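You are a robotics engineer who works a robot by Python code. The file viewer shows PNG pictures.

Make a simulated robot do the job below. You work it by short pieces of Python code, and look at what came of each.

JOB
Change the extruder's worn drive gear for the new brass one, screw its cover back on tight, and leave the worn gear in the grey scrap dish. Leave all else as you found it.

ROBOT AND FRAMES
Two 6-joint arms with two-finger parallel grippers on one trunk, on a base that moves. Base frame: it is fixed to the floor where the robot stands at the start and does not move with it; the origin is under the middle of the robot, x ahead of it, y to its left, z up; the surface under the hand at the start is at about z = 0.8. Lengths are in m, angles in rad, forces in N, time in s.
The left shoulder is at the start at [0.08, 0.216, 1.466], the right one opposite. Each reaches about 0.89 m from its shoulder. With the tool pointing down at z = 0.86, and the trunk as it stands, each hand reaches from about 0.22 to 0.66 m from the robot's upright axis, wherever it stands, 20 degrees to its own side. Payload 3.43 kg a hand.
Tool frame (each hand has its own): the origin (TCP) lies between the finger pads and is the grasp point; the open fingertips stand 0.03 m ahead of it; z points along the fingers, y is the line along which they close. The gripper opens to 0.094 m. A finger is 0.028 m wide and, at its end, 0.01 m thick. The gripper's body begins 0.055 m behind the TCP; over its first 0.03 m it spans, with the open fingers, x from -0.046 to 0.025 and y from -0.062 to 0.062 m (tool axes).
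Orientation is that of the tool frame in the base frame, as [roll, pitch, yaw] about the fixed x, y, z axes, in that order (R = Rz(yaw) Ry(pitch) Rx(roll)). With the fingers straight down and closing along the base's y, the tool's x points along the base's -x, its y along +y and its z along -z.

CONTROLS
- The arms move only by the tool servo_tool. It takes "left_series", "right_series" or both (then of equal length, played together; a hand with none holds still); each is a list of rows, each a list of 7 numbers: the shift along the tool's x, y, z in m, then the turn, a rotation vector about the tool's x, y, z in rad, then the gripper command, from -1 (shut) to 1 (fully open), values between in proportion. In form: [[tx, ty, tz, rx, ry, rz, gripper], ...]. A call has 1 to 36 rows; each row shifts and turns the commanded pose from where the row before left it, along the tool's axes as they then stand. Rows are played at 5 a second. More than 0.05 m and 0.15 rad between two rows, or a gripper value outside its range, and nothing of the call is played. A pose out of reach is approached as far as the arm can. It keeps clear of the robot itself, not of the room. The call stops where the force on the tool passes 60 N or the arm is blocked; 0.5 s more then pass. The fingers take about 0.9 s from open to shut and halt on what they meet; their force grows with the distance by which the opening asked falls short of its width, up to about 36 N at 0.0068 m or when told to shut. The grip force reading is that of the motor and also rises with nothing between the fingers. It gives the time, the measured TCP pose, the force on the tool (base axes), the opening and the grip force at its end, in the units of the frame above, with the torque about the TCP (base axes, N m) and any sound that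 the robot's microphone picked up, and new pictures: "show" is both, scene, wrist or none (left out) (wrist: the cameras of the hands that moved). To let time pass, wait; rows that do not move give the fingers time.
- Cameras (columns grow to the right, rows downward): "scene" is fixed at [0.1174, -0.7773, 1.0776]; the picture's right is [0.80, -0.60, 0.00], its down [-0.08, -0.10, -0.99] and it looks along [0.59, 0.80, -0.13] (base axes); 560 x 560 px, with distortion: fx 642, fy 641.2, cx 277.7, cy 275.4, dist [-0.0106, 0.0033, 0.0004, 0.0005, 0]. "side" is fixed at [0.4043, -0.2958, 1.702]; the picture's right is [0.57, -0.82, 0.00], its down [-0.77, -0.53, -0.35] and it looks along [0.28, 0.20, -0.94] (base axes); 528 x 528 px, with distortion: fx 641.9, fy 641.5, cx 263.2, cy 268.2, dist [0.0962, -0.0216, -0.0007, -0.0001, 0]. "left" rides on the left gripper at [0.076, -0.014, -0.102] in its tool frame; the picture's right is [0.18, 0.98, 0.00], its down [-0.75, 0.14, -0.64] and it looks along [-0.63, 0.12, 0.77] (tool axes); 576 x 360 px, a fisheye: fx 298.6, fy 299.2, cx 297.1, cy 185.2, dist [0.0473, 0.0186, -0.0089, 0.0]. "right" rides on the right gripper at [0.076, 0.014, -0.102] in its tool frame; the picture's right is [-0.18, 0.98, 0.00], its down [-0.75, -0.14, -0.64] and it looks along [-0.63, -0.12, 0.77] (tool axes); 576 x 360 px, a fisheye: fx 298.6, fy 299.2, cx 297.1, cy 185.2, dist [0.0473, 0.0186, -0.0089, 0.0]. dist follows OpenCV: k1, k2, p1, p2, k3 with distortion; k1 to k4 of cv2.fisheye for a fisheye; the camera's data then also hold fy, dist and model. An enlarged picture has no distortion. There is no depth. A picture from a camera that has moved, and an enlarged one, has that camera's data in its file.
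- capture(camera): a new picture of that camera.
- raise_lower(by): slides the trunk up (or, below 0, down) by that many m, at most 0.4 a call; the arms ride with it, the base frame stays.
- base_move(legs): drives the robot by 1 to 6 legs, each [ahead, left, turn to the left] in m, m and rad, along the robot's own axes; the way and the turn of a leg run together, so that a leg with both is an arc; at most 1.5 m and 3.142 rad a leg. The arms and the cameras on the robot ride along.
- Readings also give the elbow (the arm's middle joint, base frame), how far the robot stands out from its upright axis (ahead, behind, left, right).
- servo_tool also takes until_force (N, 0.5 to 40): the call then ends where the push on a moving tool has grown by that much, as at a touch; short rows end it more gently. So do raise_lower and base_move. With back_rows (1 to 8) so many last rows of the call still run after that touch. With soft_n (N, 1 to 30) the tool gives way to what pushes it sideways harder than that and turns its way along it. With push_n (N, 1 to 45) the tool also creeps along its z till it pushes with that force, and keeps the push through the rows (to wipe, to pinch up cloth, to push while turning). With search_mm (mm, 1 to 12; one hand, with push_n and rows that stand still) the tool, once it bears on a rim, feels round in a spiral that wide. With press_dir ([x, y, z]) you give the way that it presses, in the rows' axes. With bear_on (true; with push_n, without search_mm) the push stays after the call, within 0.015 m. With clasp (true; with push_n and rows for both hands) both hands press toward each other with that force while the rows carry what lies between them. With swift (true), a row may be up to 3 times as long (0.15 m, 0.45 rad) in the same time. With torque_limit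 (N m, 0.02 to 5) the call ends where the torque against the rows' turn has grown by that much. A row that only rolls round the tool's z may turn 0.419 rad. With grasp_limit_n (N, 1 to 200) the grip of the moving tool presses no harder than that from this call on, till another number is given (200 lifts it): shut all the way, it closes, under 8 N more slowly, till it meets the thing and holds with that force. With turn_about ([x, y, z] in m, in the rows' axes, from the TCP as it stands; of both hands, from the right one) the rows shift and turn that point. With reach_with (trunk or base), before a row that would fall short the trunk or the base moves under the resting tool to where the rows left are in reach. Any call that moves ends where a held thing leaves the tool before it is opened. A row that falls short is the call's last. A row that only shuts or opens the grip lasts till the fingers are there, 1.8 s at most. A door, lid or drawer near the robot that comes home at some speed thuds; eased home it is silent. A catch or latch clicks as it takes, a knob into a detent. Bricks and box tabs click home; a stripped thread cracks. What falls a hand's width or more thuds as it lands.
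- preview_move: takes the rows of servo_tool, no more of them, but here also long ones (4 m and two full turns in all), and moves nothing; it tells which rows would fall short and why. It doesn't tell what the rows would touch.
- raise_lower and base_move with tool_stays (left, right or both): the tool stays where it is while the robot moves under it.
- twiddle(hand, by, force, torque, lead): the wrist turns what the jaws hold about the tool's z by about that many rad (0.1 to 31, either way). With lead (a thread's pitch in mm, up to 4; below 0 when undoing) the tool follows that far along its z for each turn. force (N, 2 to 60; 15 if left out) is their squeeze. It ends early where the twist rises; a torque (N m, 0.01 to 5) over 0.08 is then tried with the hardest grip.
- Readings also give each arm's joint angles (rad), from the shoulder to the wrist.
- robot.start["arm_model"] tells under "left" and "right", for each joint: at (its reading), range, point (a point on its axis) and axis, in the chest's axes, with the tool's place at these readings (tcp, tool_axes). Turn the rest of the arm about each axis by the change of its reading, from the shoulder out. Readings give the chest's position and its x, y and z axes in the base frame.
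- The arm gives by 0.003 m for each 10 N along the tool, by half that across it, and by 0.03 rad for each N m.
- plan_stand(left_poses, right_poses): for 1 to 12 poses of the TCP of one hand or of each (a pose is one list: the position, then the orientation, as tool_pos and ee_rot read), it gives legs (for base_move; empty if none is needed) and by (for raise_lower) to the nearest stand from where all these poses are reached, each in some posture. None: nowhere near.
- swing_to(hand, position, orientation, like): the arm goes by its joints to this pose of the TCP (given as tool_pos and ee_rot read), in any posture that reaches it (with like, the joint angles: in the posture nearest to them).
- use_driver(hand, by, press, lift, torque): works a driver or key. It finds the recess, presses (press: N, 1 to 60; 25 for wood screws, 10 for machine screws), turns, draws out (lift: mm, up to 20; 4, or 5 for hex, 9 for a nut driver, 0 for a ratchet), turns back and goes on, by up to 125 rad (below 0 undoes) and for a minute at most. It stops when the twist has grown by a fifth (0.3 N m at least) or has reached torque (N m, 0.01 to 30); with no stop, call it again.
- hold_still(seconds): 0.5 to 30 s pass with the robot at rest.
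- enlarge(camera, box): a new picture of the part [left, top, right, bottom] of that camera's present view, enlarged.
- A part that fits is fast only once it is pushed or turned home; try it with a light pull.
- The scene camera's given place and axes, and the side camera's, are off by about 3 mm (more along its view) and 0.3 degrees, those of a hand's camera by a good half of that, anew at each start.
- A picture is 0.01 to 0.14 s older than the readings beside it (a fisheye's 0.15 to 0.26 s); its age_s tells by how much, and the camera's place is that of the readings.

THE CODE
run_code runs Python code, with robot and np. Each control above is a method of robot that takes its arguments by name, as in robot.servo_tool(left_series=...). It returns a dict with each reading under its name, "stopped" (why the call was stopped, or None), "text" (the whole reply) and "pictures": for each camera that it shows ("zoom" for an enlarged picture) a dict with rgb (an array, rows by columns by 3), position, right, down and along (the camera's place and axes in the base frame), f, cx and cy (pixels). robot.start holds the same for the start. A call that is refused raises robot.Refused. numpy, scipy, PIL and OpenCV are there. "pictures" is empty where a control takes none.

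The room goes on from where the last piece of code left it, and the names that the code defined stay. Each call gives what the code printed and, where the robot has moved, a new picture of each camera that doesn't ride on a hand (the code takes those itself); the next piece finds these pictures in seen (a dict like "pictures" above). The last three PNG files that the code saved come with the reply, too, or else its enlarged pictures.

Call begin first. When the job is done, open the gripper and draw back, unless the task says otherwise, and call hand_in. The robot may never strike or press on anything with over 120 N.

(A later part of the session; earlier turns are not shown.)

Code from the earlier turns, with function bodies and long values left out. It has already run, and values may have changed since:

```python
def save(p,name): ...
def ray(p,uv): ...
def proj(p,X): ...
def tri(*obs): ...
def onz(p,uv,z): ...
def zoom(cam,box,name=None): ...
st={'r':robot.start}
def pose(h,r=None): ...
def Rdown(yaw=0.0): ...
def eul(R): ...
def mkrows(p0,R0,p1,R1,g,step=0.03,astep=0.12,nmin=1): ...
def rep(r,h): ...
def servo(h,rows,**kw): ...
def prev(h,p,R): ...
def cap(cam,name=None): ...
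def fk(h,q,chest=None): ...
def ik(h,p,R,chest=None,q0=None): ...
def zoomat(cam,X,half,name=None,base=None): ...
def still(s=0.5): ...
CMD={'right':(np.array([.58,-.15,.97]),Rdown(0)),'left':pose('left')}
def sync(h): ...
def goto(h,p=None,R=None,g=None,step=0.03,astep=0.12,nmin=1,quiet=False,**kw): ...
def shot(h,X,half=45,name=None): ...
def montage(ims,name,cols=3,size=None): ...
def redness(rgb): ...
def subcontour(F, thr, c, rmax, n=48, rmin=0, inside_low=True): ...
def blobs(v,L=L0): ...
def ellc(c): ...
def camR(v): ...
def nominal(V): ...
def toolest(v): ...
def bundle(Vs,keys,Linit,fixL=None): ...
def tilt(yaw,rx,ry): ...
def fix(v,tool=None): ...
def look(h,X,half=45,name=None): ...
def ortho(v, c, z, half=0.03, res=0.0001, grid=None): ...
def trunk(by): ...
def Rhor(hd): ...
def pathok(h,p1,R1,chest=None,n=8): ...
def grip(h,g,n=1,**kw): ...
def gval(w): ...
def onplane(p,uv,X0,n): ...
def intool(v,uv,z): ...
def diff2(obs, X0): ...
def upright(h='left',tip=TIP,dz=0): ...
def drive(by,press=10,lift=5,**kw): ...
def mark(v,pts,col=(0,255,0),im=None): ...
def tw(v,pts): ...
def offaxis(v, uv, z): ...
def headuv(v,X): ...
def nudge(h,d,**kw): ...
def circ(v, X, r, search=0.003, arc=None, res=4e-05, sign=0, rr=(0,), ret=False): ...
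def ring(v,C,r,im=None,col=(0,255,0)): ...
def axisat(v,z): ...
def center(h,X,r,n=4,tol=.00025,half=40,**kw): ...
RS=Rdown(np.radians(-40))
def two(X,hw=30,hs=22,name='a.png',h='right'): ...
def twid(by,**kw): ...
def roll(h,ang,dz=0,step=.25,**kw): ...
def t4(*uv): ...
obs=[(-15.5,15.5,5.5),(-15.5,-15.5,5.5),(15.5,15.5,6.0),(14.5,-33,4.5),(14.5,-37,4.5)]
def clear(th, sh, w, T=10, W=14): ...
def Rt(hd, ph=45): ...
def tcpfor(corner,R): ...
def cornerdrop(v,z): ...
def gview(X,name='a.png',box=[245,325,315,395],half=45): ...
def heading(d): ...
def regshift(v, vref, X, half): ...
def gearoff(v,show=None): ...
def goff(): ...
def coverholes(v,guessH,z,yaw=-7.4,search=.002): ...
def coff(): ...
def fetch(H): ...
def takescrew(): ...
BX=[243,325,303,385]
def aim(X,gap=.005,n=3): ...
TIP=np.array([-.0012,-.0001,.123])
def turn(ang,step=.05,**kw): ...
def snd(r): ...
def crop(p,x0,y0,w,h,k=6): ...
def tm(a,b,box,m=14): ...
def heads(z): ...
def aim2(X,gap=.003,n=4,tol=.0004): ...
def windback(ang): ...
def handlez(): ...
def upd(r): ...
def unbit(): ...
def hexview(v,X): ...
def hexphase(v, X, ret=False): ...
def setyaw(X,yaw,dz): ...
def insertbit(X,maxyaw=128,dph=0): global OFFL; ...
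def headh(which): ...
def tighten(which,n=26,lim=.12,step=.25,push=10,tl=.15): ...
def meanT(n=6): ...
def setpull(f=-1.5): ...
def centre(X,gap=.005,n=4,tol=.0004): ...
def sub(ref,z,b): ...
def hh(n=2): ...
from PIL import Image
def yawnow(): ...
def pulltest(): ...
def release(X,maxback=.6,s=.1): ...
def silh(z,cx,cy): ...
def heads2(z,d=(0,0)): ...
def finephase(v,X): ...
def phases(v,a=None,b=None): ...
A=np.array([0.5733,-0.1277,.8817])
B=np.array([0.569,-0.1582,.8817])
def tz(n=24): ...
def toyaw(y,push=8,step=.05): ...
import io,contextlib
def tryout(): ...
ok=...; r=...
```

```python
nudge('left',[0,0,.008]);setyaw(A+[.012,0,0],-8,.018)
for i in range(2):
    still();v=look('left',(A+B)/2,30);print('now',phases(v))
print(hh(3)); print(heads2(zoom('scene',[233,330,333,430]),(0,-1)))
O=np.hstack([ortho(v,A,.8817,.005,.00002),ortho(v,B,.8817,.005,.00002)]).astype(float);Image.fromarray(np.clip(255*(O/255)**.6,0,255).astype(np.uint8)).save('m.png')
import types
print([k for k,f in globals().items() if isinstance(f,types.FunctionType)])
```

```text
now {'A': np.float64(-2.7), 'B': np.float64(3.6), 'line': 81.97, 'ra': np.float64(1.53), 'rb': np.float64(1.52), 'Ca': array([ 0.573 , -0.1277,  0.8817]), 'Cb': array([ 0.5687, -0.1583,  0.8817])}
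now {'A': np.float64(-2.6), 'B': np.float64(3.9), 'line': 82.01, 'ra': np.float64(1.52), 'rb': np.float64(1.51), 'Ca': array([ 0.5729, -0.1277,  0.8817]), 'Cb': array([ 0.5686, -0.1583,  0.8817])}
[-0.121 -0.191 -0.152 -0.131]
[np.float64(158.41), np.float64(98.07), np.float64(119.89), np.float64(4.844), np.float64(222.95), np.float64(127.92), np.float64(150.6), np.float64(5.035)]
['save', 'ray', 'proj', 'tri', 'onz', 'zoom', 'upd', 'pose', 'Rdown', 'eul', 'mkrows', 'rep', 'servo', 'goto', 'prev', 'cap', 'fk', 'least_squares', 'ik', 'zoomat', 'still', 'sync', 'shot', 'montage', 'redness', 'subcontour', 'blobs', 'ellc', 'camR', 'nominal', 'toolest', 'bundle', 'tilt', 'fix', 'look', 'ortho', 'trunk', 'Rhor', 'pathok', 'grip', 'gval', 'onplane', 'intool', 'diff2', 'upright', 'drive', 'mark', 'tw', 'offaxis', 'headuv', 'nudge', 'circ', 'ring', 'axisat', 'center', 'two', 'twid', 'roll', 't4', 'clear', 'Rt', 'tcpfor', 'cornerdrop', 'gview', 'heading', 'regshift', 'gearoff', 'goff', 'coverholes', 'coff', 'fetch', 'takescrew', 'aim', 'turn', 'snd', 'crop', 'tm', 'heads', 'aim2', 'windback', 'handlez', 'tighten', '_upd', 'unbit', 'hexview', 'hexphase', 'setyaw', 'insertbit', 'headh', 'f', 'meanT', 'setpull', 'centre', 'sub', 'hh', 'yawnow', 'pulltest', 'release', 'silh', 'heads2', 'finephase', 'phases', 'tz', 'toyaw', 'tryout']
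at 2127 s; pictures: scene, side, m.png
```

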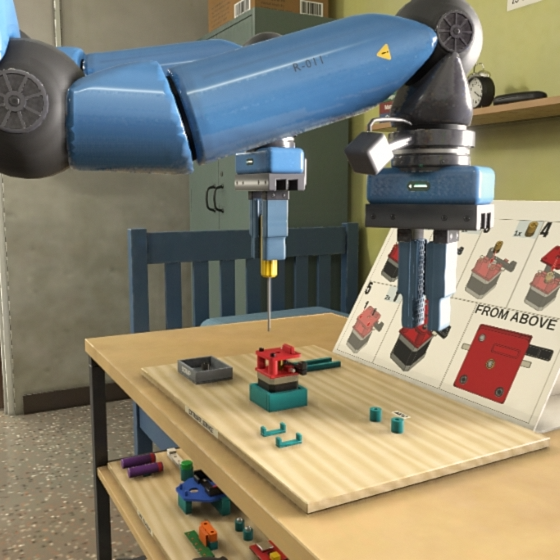

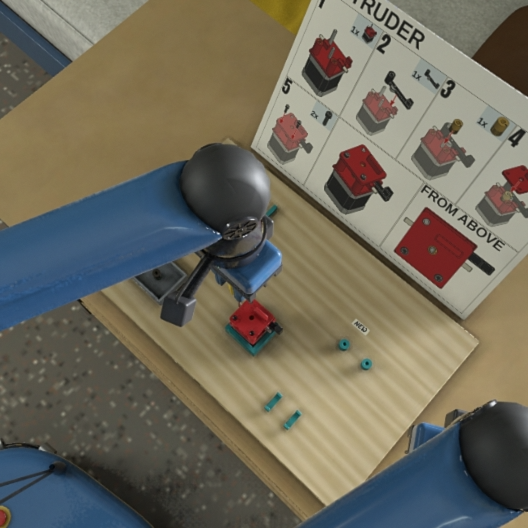

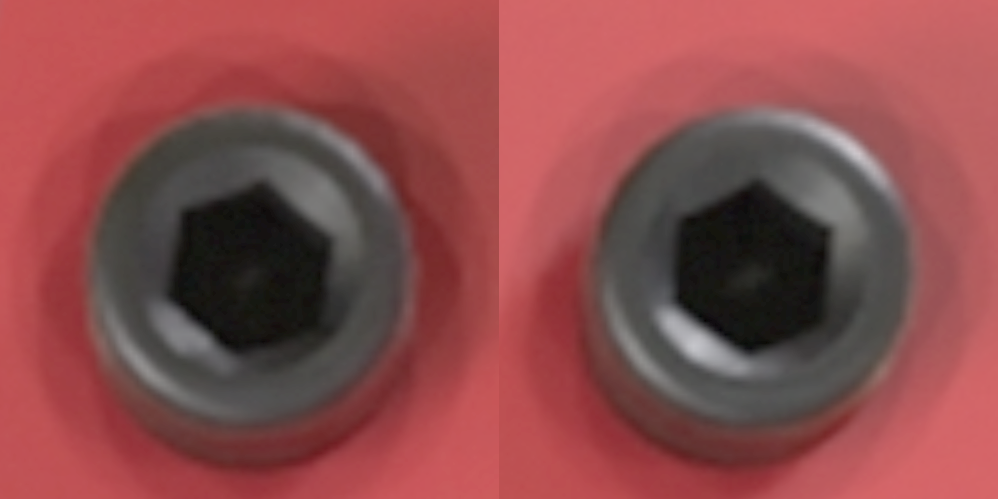

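```python
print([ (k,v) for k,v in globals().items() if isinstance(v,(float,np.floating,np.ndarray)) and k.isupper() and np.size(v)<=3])
```

```text
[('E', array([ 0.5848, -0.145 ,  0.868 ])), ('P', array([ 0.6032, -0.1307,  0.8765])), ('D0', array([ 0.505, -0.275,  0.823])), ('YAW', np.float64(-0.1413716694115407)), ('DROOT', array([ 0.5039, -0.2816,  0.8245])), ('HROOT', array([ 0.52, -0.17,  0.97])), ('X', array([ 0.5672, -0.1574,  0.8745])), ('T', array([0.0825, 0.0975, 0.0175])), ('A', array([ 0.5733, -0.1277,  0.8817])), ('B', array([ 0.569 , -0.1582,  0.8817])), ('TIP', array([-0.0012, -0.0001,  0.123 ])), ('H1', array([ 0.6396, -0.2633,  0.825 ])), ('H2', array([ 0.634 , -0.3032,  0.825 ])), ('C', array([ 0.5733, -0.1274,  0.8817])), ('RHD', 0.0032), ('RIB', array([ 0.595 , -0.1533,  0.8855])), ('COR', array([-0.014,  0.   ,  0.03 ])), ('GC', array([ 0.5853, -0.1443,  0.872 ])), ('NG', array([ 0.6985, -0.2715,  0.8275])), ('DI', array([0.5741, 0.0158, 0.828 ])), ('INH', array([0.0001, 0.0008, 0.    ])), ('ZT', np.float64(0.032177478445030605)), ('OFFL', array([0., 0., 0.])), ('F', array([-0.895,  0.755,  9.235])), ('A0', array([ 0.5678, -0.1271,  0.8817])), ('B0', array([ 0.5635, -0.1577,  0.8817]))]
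at 2127 s; pictures: none, as the robot has not moved
```

```python
print(heading(-RS[:2,0]),obs)
nudge('left',[0,0,.02])
goto('left',[0.53,0.12,1.04],Rdown(np.radians(0)))
sync('right')
RF=Rdown(np.radians(20))
goto('right',[A[0],A[1],.96],RF,g=gval(.014))
goto('right',[A[0],A[1],.925],RF,quiet=True)
v,C=center('right',A,.0031,n=3,tol=.0004,arc=120,sign=1,search=.004)
montage([ring(v,C,.0031,mark(v,[axisat(v,A[2])])),zoom('scene',BX)],'m.png',2,560)
```

```text
-40.0 [(-15.5, 15.5, 5.5), (-15.5, -15.5, 5.5), (15.5, 15.5, 6.0), (14.5, -33, 4.5), (14.5, -37, 4.5)]
   [extra] left hand out of reach, approached as far as the arm can: row 6 (row 6: joint 5 at its end (1 is at the shoulder); short by 0.009 m and 0.0 rad)
left pos [0.55   0.0286 1.0407] rot [3.139 0.    3.091] F [-0.7, 0.8, -0.7] T [-0.01, -0.01, 0.0] open 0.0186 gf 36.1 stop None
   >> left hand out of reach, approached as far as the arm can: row 6 (row 6: joint 5 at its end (1 is at the shoulder); short by 0.009 m and 0.0 rad)
    err mm [ 20.  -91.4   0.7] ang 0.0507
right pos [ 0.5736 -0.1271  0.9601] rot [-3.142  0.003 -2.79 ] F [0.6, -0.5, 0.4] T [0.0, 0.02, -0.02] open 0.0136 gf 0.1 stop None
    err mm [0.3 0.6 0.1] ang 0.0039
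  off mm [-0.62  0.5 ] tool [ 0.5727 -0.127   0.9256] seen [ 0.5722 -0.1265  0.8817]
  off mm [ 0.23 -0.23] tool [ 0.5719 -0.1265  0.9258] seen [ 0.5723 -0.1267  0.8817]
at 2134 s; pictures: scene, side, m.png
```

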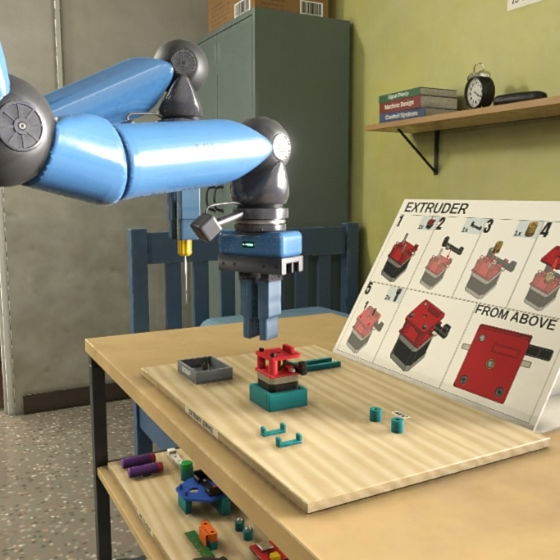

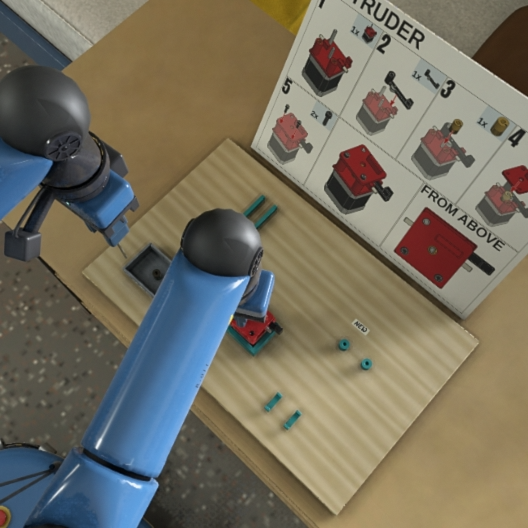

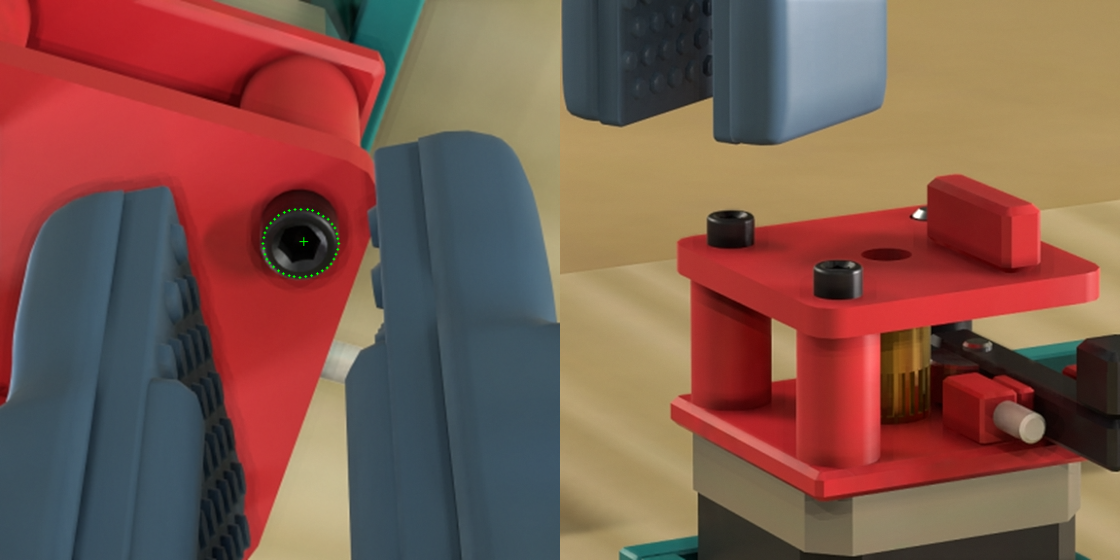

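```python
sync('left')
goto('left',[0.58,0.11,1.02],Rdown(0))
grip('right',gval(.0115),2)
r=nudge('right',[0,0,-.008],step=.002,until_force=2.5,quiet=False)
v,C=center('right',A,.0031,n=3,tol=.0003,arc=120,sign=1,search=.003)
r=nudge('right',[0,0,-.011],step=.0008,until_force=2.5,quiet=False);r=still();rep(r,'right')
montage([look('right',A,30),zoom('scene',BX)],'m.png',2,560)
```

```text
left pos [0.5805 0.11   1.02  ] rot [-3.139 -0.002  3.139] F [0.2, -0.6, -0.8] T [-0.03, 0.03, 0.0] open 0.0186 gf 35.8 stop None
    err mm [0.5 0.  0. ] ang 0.0042
right pos [ 0.5727 -0.1257  0.9264] rot [-3.142  0.002 -2.79 ] F [0.5, 0.2, 0.1] T [-0.03, 0.01, 0.0] open 0.0117 gf 0.0 stop None
right pos [ 0.5736 -0.1258  0.9172] rot [-3.142  0.002 -2.79 ] F [0.1, -0.1, 0.2] T [-0.02, -0.04, 0.02] open 0.0117 gf 0.0 stop None
    err mm [0.9 1.5 0.2] ang 0.0032
  off mm [-0.78 -1.03] tool [ 0.5732 -0.1256  0.9173] seen [ 0.5724 -0.1266  0.8817]
  off mm [0.43 0.01] tool [ 0.5726 -0.1271  0.9173] seen [ 0.5731 -0.1271  0.8817]
  off mm [ 0.41 -0.03] tool [ 0.5726 -0.1271  0.9173] seen [ 0.5731 -0.1271  0.8817]
right pos [ 0.5722 -0.1282  0.9081] rot [-3.142  0.002 -2.79 ] F [-1.3, 0.3, 0.9] T [0.01, 0.03, -0.01] open 0.0117 gf 0.1 stop stopped in row 14 (right hand): the force on the tool changed by as much as was asked; the commanded pose now lies on the row's line, as far along as the tool got
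    err mm [-0.2 -0.   2.1] ang 0.0032
right pos [ 0.5722 -0.1282  0.9081] rot [-3.142  0.002 -2.79 ] F [-0.6, -0.6, 0.7] T [0.0, 0.02, -0.02] open 0.0117 gf 0.1 stop None
at 2144 s; pictures: scene, side, m.png
```

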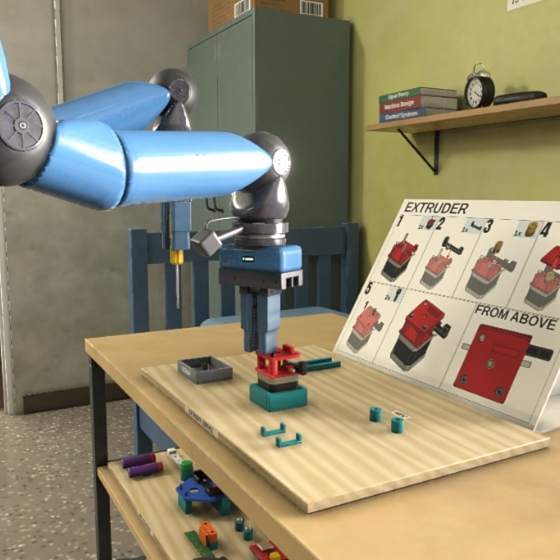

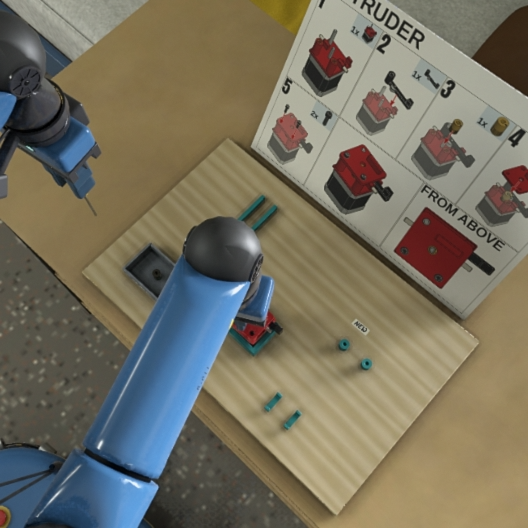

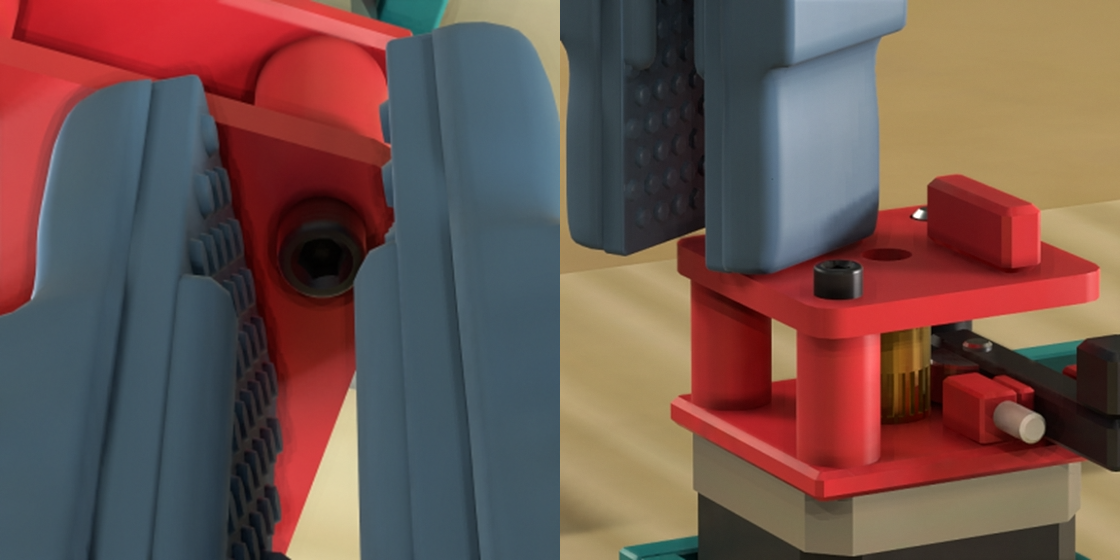

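```python
nudge('right',[.0005,.0008,.0011],nmin=2);r=still();rep(r,'right')
r=grip('right',-1,3,grasp_limit_n=15)
def mT(h='right',n=6):
    T=[];F=[]
    for i in range(n):
        r=still(.5);T.append(r[h+'_torque']);F.append(r[h+'_mean force'])
    return np.round(np.mean(F,0),1),np.round(np.mean(T,0),3)
print(mT(),st['r']['right_opening'])
for i in range(6):
    r=roll('right',.08,step=.02,torque_limit=.1)
    print(i,round(heading(-pose('right')[1][:2,0]),1),mT(),r['right_opening'],r['stopped'])
    if r['stopped']: break
montage([look('right',A,30),zoom('scene',BX)],'m.png',2,560)
```

```text
right pos [ 0.5716 -0.1267  0.9079] rot [-3.142  0.002 -2.79 ] F [-0.4, 0.5, 0.4] T [-0.03, -0.03, -0.03] open 0.0117 gf 0.0 stop None
right pos [ 0.5717 -0.1268  0.9074] rot [-3.142  0.001 -2.79 ] F [1.0, -1.8, 0.5] T [-0.05, -0.03, -0.01] open 0.0058 gf 15.4 stop None
(array([ 1. , -1.5, -0.1]), array([-0.025, -0.023, -0.01 ])) 0.0057
0 15.4 (array([-0.6, -1. , -0. ]), array([-0.027,  0.038,  0.017])) 0.0057 None
1 11.0 (array([-0.4, -0.6,  1. ]), array([-0.002,  0.002, -0.013])) 0.0058 None
2 6.2 (array([-0.4, -0.3,  0.8]), array([-0.013,  0.032,  0.003])) 0.0054 None
3 1.9 (array([ 0.2, -1. ,  0.5]), array([-0.027, -0.012,  0.   ])) 0.0053 None
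4 -2.6 (array([-0.3, -0. , -0.2]), array([0.003, 0.02 , 0.002])) 0.0054 None
5 -7.7 (array([ 0.9, -1.7,  0. ]), array([-0.06 , -0.033,  0.01 ])) 0.0054 None
at 2175 s; pictures: scene, side, m.png
```

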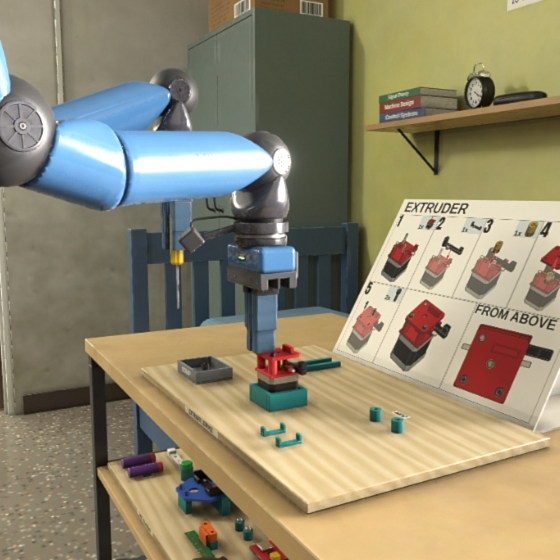

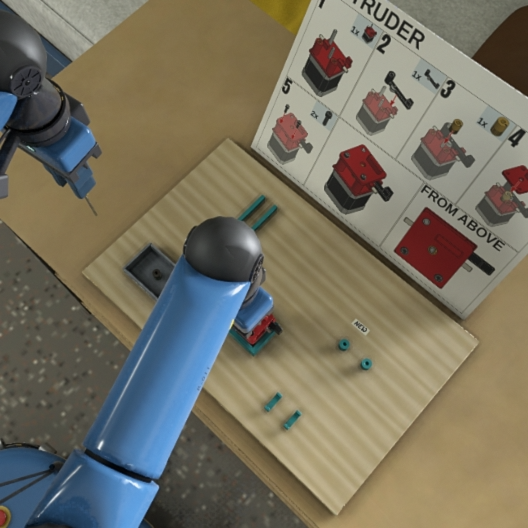

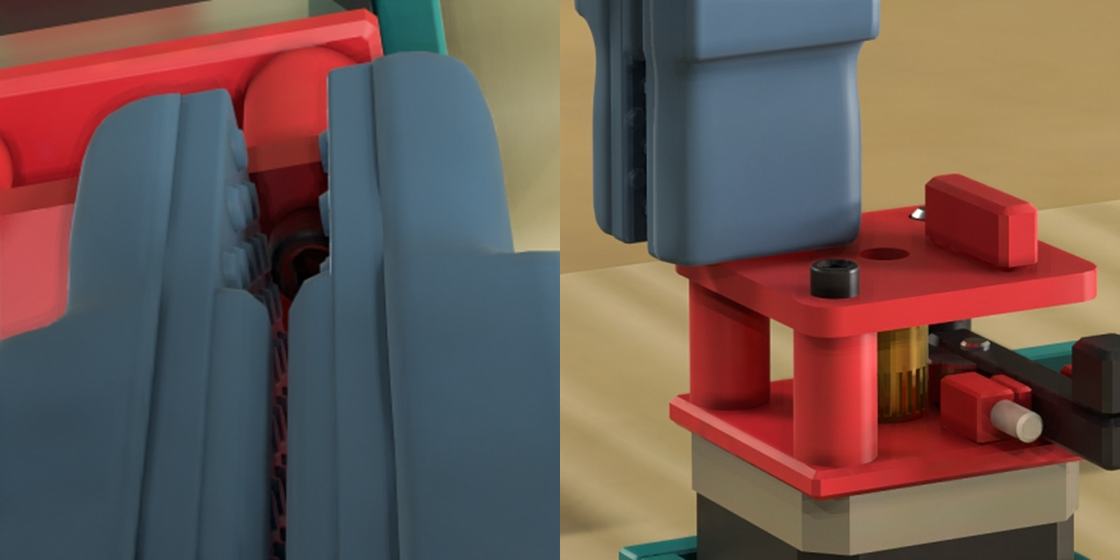

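```python
grip('right',gval(.016),4)
r=nudge('right',[0,0,.012],step=.002,until_force=3)
goto('right',CMD['right'][0]+[0,0,.02],Rdown(np.radians(-8)),g=gval(.06),quiet=True)
AR=np.array([0.5725,-0.127,.8817]);BR=AR+(B-A)
for i in range(2):
    still();v=look('right',(AR+BR)/2,40);print('now',phases(v,AR,BR))
print(hh(3)); print(heads2(zoom('scene',[233,330,333,430]),(0,-1)))
montage([v,zoom('scene',BX)],'m.png',2,560)
```

```text
right pos [ 0.5728 -0.1264  0.9086] rot [3.137 0.003 3.008] F [0.5, -0.1, 0.1] T [-0.03, -0.01, 0.02] open 0.0157 gf 0.0 stop None
now {'A': np.float64(7.3), 'B': np.float64(4.5), 'line': 81.6, 'ra': np.float64(1.53), 'rb': np.float64(1.52), 'Ca': array([ 0.5735, -0.1271,  0.8817]), 'Cb': array([ 0.569 , -0.1575,  0.8817])}
now {'A': np.float64(6.9), 'B': np.float64(4.3), 'line': 81.59, 'ra': np.float64(1.53), 'rb': np.float64(1.53), 'Ca': array([ 0.5733, -0.1273,  0.8817]), 'Cb': array([ 0.5688, -0.1577,  0.8817])}
[-0.123 -0.173 -0.117 -0.138]
[np.float64(158.07), np.float64(97.96), np.float64(119.68), np.float64(4.824), np.float64(221.6), np.float64(127.87), np.float64(150.56), np.float64(5.036)]
at 2180 s; pictures: scene, side, m.png
```

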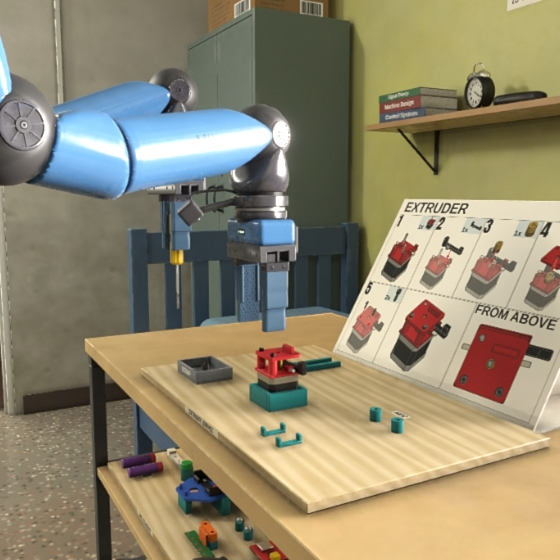

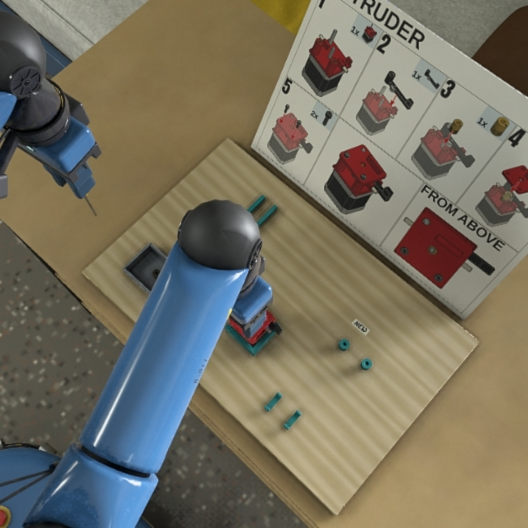

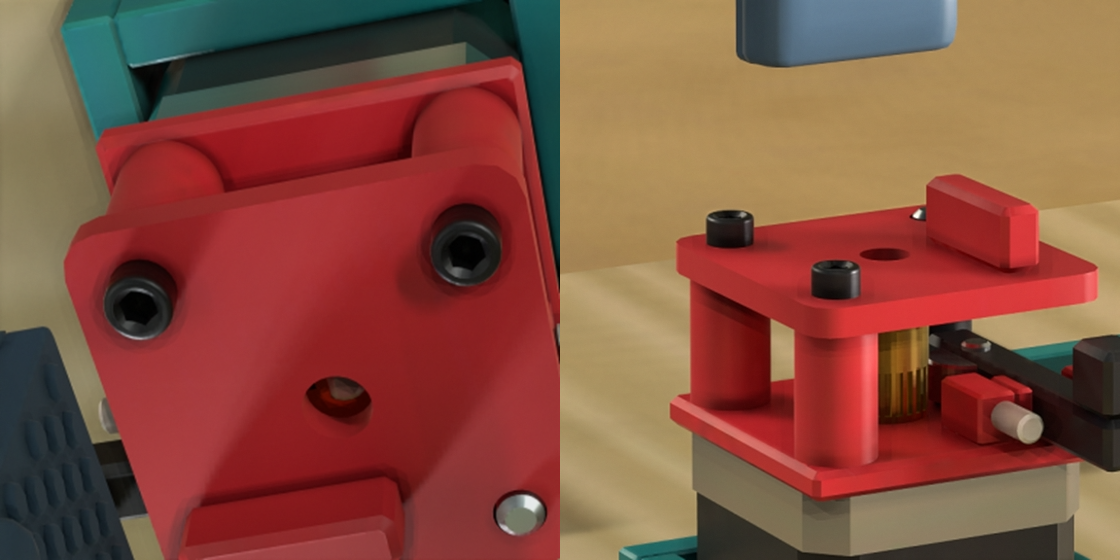

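```python
for y in (60,130):
    goto('right',[AR[0],AR[1],.94],Rdown(np.radians(y)),g=gval(.0125),quiet=True)
goto('right',[AR[0],AR[1],.9175],quiet=True)
v,C=center('right',AR,.0031,n=4,tol=.0004,arc=120,sign=1,search=.003)
r=nudge('right',[0,0,.9087-CMD['right'][0][2]],step=.0008,until_force=2.5,quiet=False);r=still();rep(r,'right')
print(r['right_joint angles'])
montage([look('right',AR,30),zoom('scene',BX)],'m.png',2,560)
```

```text
off mm [ 1.65 -1.63] tool [ 0.5727 -0.127   0.9173] seen [ 0.5744 -0.1287  0.8817]
  off mm [ 0.38 -0.93] tool [ 0.5729 -0.1276  0.9176] seen [ 0.5732 -0.1285  0.8817]
  off mm [-0.71 -0.24] tool [ 0.5751 -0.1277  0.9172] seen [ 0.5745 -0.1279  0.8817]
  off mm [-0.33  0.39] tool [ 0.5748 -0.1293  0.9176] seen [ 0.5745 -0.1289  0.8817]
right pos [ 0.5731 -0.1302  0.9072] rot [-3.141  0.001 -0.878] F [-0.4, -0.3, -0.7] T [-0.04, 0.01, -0.04] open 0.0128 gf 0.0 stop None
    err mm [-0.6 -0.8 -1.5] ang 0.0055
right pos [ 0.5732 -0.1302  0.9073] rot [-3.141  0.001 -0.878] F [0.0, 0.2, -0.4] T [-0.02, -0.02, 0.01] open 0.0128 gf 0.0 stop None
[-0.173, 0.421, 0.0, 1.208, 0.0, -1.628, -2.089]
at 2192 s; pictures: scene, side, m.png
```

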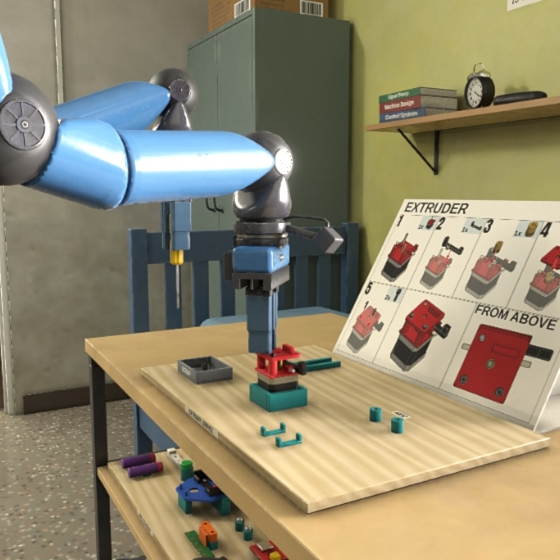

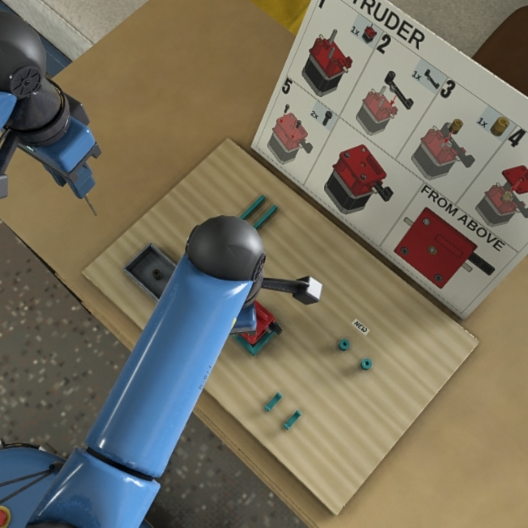

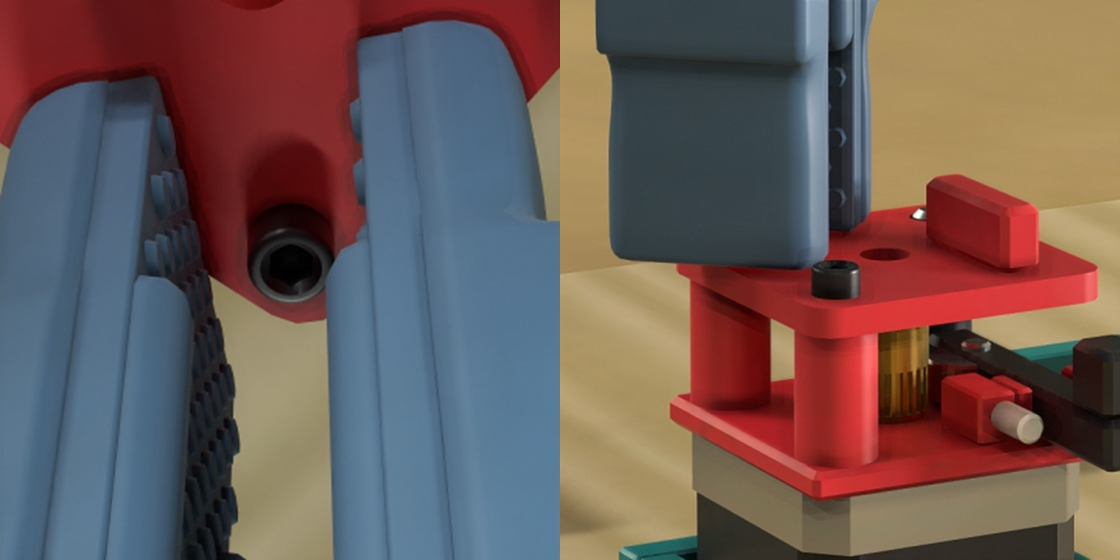

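```python
nudge('right',[0,0,.0008],nmin=2)
v,C=center('right',AR,.0031,n=4,tol=.0005,arc=100,sign=1,search=.003)
print(st['r']['right_tool_pos'])
r=grip('right',-1,3,grasp_limit_n=15)
print(mT(n=4),st['r']['right_opening'])
for i in range(18):
    r=roll('right',.2,step=.04,torque_limit=.08)
    F,T=mT(n=5)
    print(i,round(heading(-pose('right')[1][:2,0]),1),F,T,r['right_opening'],r['right_tool_pos'],r['stopped'])
    if r['stopped'] or T[2]>.06 or np.linalg.norm(F)>5: break
    if np.linalg.norm(F[:2])>1.2 or abs(F[2])>1.5: nudge('right',[F[0]*.0002,F[1]*.0002,F[2]*.0002],nmin=2)
montage([look('right',AR,30),zoom('scene',BX)],'m.png',2,560)
```

```text
off mm [-0.22  0.08] tool [ 0.5741 -0.1288  0.908 ] seen [ 0.5739 -0.1287  0.8817]
[0.5732, -0.1297, 0.9077]
right pos [ 0.5733 -0.1299  0.9081] rot [-3.141 -0.001 -0.88 ] F [1.2, -1.4, 1.9] T [0.0, -0.03, -0.06] open 0.0053 gf 13.3 stop None
(array([ 1.2, -0.8,  1. ]), array([-0.023, -0.04 , -0.015])) 0.0054
0 118.5 [1.1 1.3 1.2] [ 0.044 -0.026  0.004] 0.0054 [0.5732, -0.13, 0.908] None
1 106.7 [-0.8  0.   1. ] [0.    0.02  0.016] 0.0055 [0.5732, -0.1302, 0.908] None
2 95.5 [-0.8 -0.   0.9] [-0.008  0.012  0.028] 0.0056 [0.5727, -0.13, 0.908] None
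3 84.3 [-2.4 -1.9  0.7] [-0.054  0.072  0.02 ] 0.0056 [0.5737, -0.1299, 0.9086] None
4 72.7 [-1.6  0.1  0.6] [-0.02   0.052  0.   ] 0.0059 [0.5734, -0.1295, 0.9087] None
5 61.1 [-1.1  0.4 -0.2] [ 0.012  0.046 -0.034] 0.0052 [0.5732, -0.1294, 0.9087] None
6 49.7 [-0.8  0.6  0.3] [0.02  0.018 0.02 ] 0.0049 [0.5737, -0.1281, 0.9103] None
7 38.4 [-1.3  1.3  0.1] [0.048 0.04  0.022] 0.0054 [0.5725, -0.1285, 0.9101] None
8 26.7 [-1.1  2.5  0.4] [0.084 0.042 0.016] 0.0055 [0.5723, -0.1293, 0.9103] None
9 15.3 [-0.4  0.1  0.7] [ 0.03   0.01  -0.008] 0.0056 [0.5721, -0.1292, 0.9102] None
10 3.6 [-0.8  0.7  0.8] [-0.006  0.026 -0.02 ] 0.0055 [0.5724, -0.129, 0.91] None
11 -7.6 [-0.3  0.3  0.8] [0.018 0.004 0.006] 0.0053 [0.5722, -0.129, 0.9099] None
12 -19.0 [-0.1  1.   0.4] [0.024 0.004 0.024] 0.0054 [0.5724, -0.129, 0.9099] None
13 -30.2 [0.9 1.4 0.8] [ 0.024 -0.038  0.008] 0.0053 [0.5725, -0.1291, 0.9103] None
14 -41.7 [ 0.7 -1.1  0.9] [-0.006 -0.006 -0.008] 0.0054 [0.5722, -0.1288, 0.91] None
15 -53.4 [-0.7 -0.3 -0.2] [-0.01   0.022 -0.022] 0.0052 [0.5733, -0.1275, 0.9098] None
16 -64.7 [-0.5 -0.   0.6] [ 0.014  0.024 -0.01 ] 0.005 [0.5731, -0.1274, 0.9099] None
17 -76.0 [0.9 0.6 0. ] [ 0.028 -0.024  0.038] 0.0051 [0.5735, -0.127, 0.9096] None
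at 2271 s; pictures: scene, side, m.png
```

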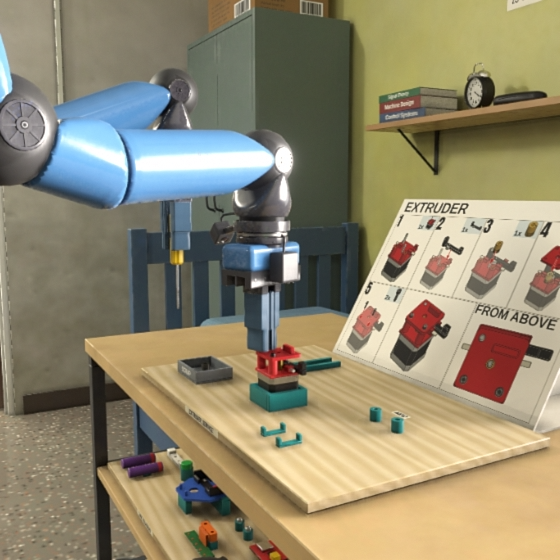

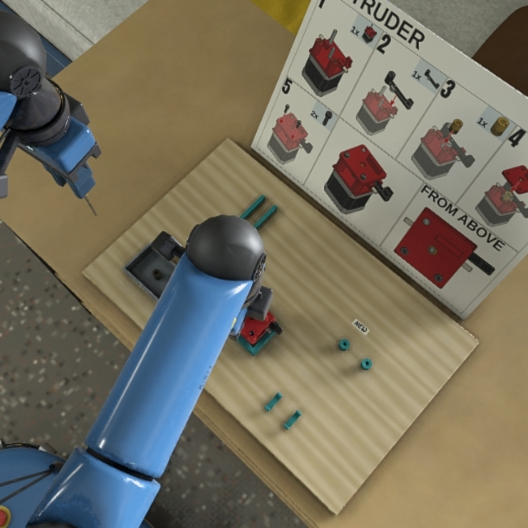

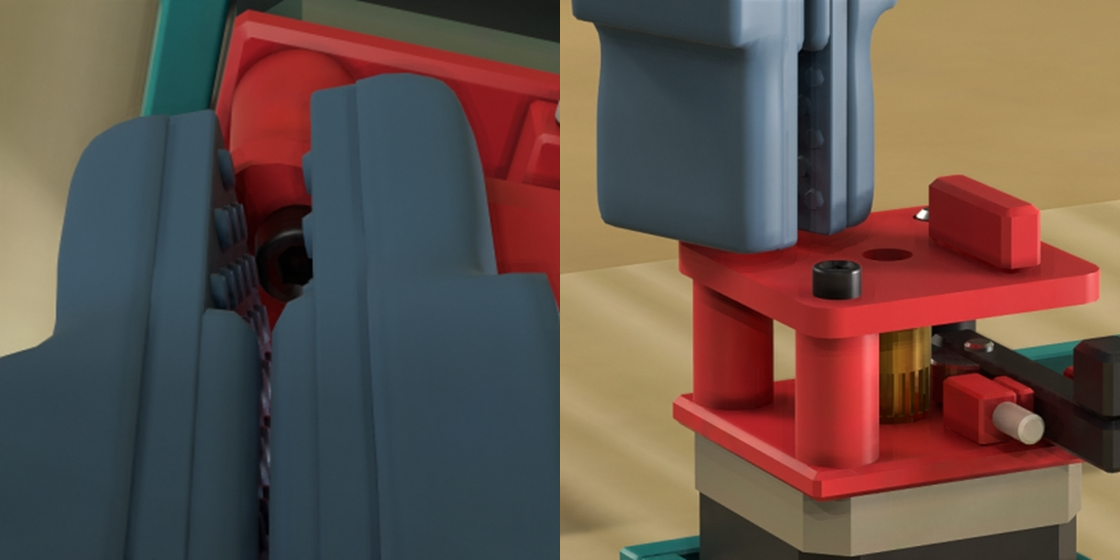

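```python
grip('right',gval(.016),4)
r=nudge('right',[0,0,.012],step=.002,until_force=3)
goto('right',CMD['right'][0]+[0,0,.02],Rdown(np.radians(-8)),g=gval(.06),quiet=True)
for i in range(2):
    still();v=look('right',(AR+BR)/2,40);print('now',phases(v,AR,BR))
print(hh(3)); print(heads2(zoom('scene',[233,330,333,430]),(0,-1)))
montage([v,zoom('scene',BX)],'m.png',2,560)
```

```text
right pos [ 0.5729 -0.127   0.9096] rot [-3.141 -0.004  1.807] F [-0.5, 0.2, 0.7] T [0.01, 0.01, 0.01] open 0.0165 gf 0.0 stop None
now {'A': np.float64(1.2), 'B': np.float64(4.3), 'line': 81.06, 'ra': np.float64(1.52), 'rb': np.float64(1.52), 'Ca': array([ 0.5729, -0.1265,  0.8817]), 'Cb': array([ 0.5681, -0.1567,  0.8817])}
now {'A': np.float64(1.0), 'B': np.float64(4.4), 'line': 81.09, 'ra': np.float64(1.52), 'rb': np.float64(1.52), 'Ca': array([ 0.5728, -0.1264,  0.8817]), 'Cb': array([ 0.5681, -0.1567,  0.8817])}
[-0.117 -0.191 -0.113 -0.126]
[np.float64(159.56), np.float64(97.83), np.float64(119.6), np.float64(4.833), np.float64(222.18), np.float64(127.93), np.float64(150.6), np.float64(5.033)]
at 2277 s; pictures: scene, side, m.png
```

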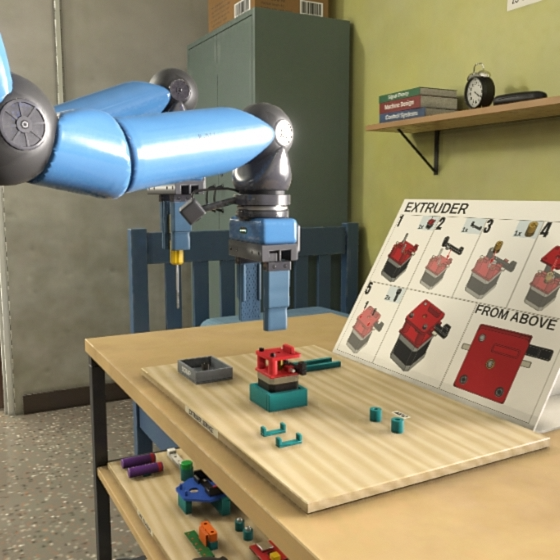

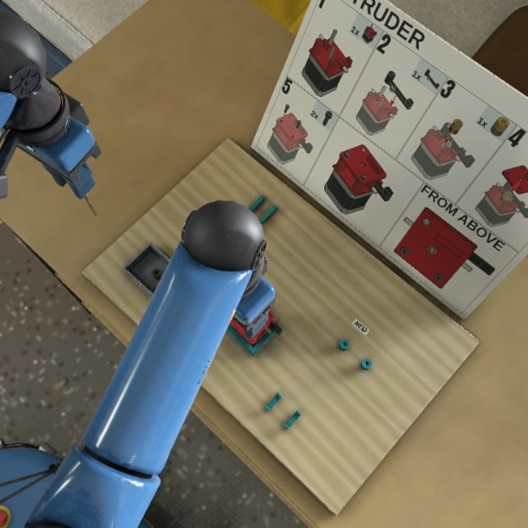

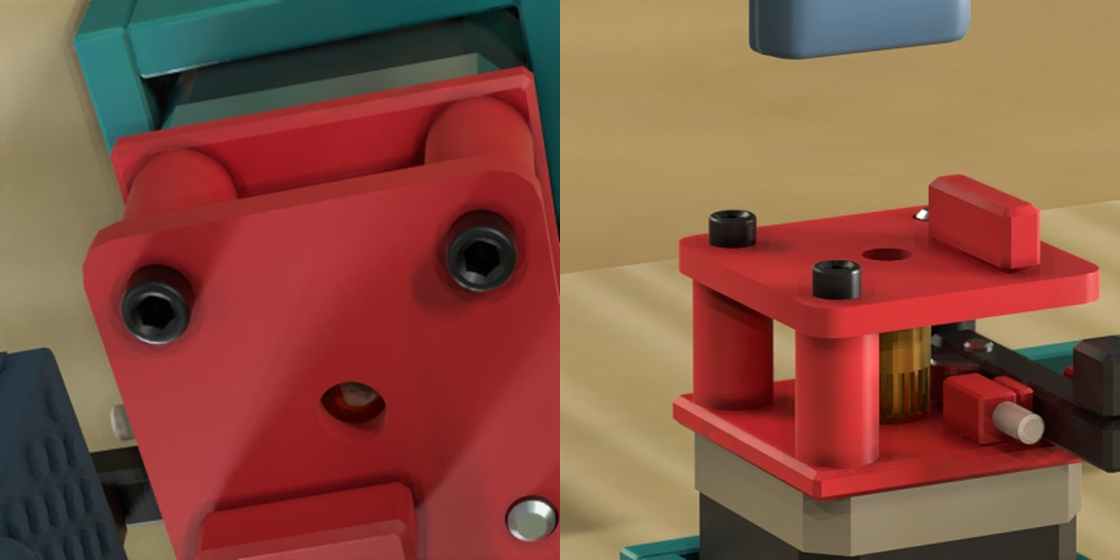

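```python
goto('right',[CMD['right'][0][0],CMD['right'][0][1],.97],g=gval(.04),quiet=True)
goto('right',[0.54,-0.42,0.99],Rdown(np.radians(20)),quiet=True)
sync('left')
goto('left',[0.575,-0.10,1.02],Rdown(0),quiet=True)
setyaw(A+[.012,0,0],-8,.015)
still();v=look('left',(A+B)/2,30);P_=phases(v);print(P_)
A=P_['Ca'].copy();B=P_['Cb'].copy()
ph=insertbit(B,maxyaw=20,dph=1)
print(yawnow())
montage([look('left',B,10),zoom('scene',[245,338,285,378])],'m.png',2,560)
```

```text
{'A': np.float64(2.3), 'B': np.float64(3.9), 'line': 81.17, 'ra': np.float64(1.53), 'rb': np.float64(1.52), 'Ca': array([ 0.5738, -0.1284,  0.8817]), 'Cb': array([ 0.569 , -0.1589,  0.8817])}
phase 56.0 yaw 3.0 [ 0.569  -0.1583  0.8817]
  off [-1.32  0.69 -9.07] 56.0 1.29
  off [-0.31  0.05 -9.27] 56.0 1.27
left pos [ 0.5678 -0.1576  1.002 ] rot [-3.139 -0.003 -3.089] F [0.6, 0.6, 0.9] T [0.11, 0.04, 0.01] open 0.0186 gf 36.0 stop stopped in row 16 (left hand): the force on the tool changed by as much as was asked; the commanded pose now lies on the row's line, as far along as the tool got
    err mm [1.  0.2 3.6] ang 0.004
  tip under head top mm 2.7 [-0.1, -0.4, 1.3]
3.0133370840887133
at 2293 s; pictures: scene, side, m.png
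```

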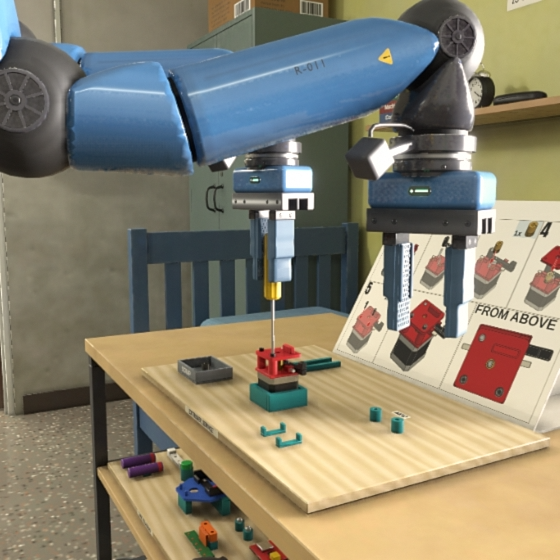

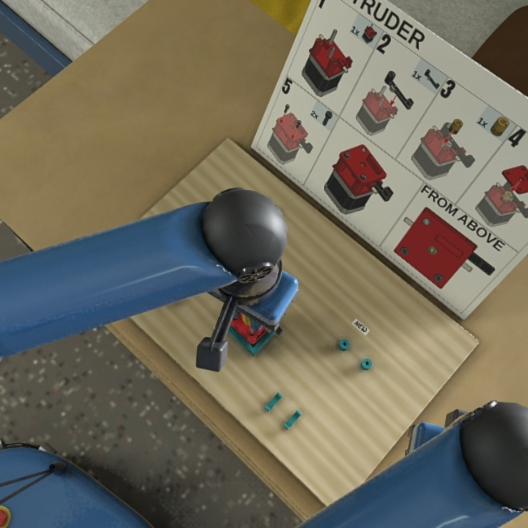

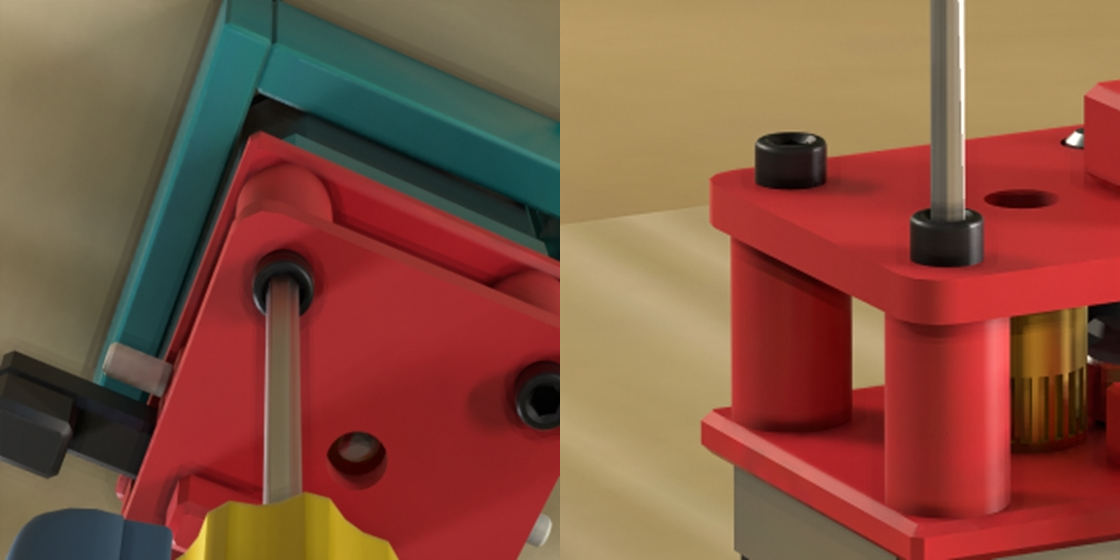

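```python
r=servo('left',[[0,0,0,0,0,0,-1]]*6,push_n=10);sync('left')
for y in (-20,-45,-64,-95,-124):
    r=toyaw(y,push=10);print(y,round(yawnow(),1),tz(6),r['stopped'])
    if r['stopped']: break
ok=tryout()
if ok:
    nudge('left',[0,0,.008]);setyaw(A+[.012,0,0],-8,.018)
    still();v=look('left',(A+B)/2,30);print(phases(v));print(hh(2))
montage([look('left',B,10),zoom('scene',[245,338,285,378])],'m.png',2,560)
```

```text
-20 -20.0 (np.float64(0.0172), array([-1.2,  1.3,  9.9])) None
-45 -45.4 (np.float64(0.0009), array([-1.3,  1.5,  9.7])) None
-64 -63.6 (np.float64(0.0063), array([-0.7,  1.1,  9.5])) None
-95 -95.3 (np.float64(0.0057), array([-1.1,  1.2,  9.8])) None
-124 -123.7 (np.float64(0.0044), array([-0.6,  0.6,  9.4])) None
 yaw -123.8 free True []
{'A': np.float64(2.2), 'B': np.float64(-12.4), 'line': 81.74, 'ra': np.float64(1.52), 'rb': np.float64(1.52), 'Ca': array([ 0.5749, -0.1284,  0.8817]), 'Cb': array([ 0.5705, -0.159 ,  0.8817])}
[-0.118 -0.197 -0.121 -0.123]
at 2346 s; pictures: scene, side, m.png
```

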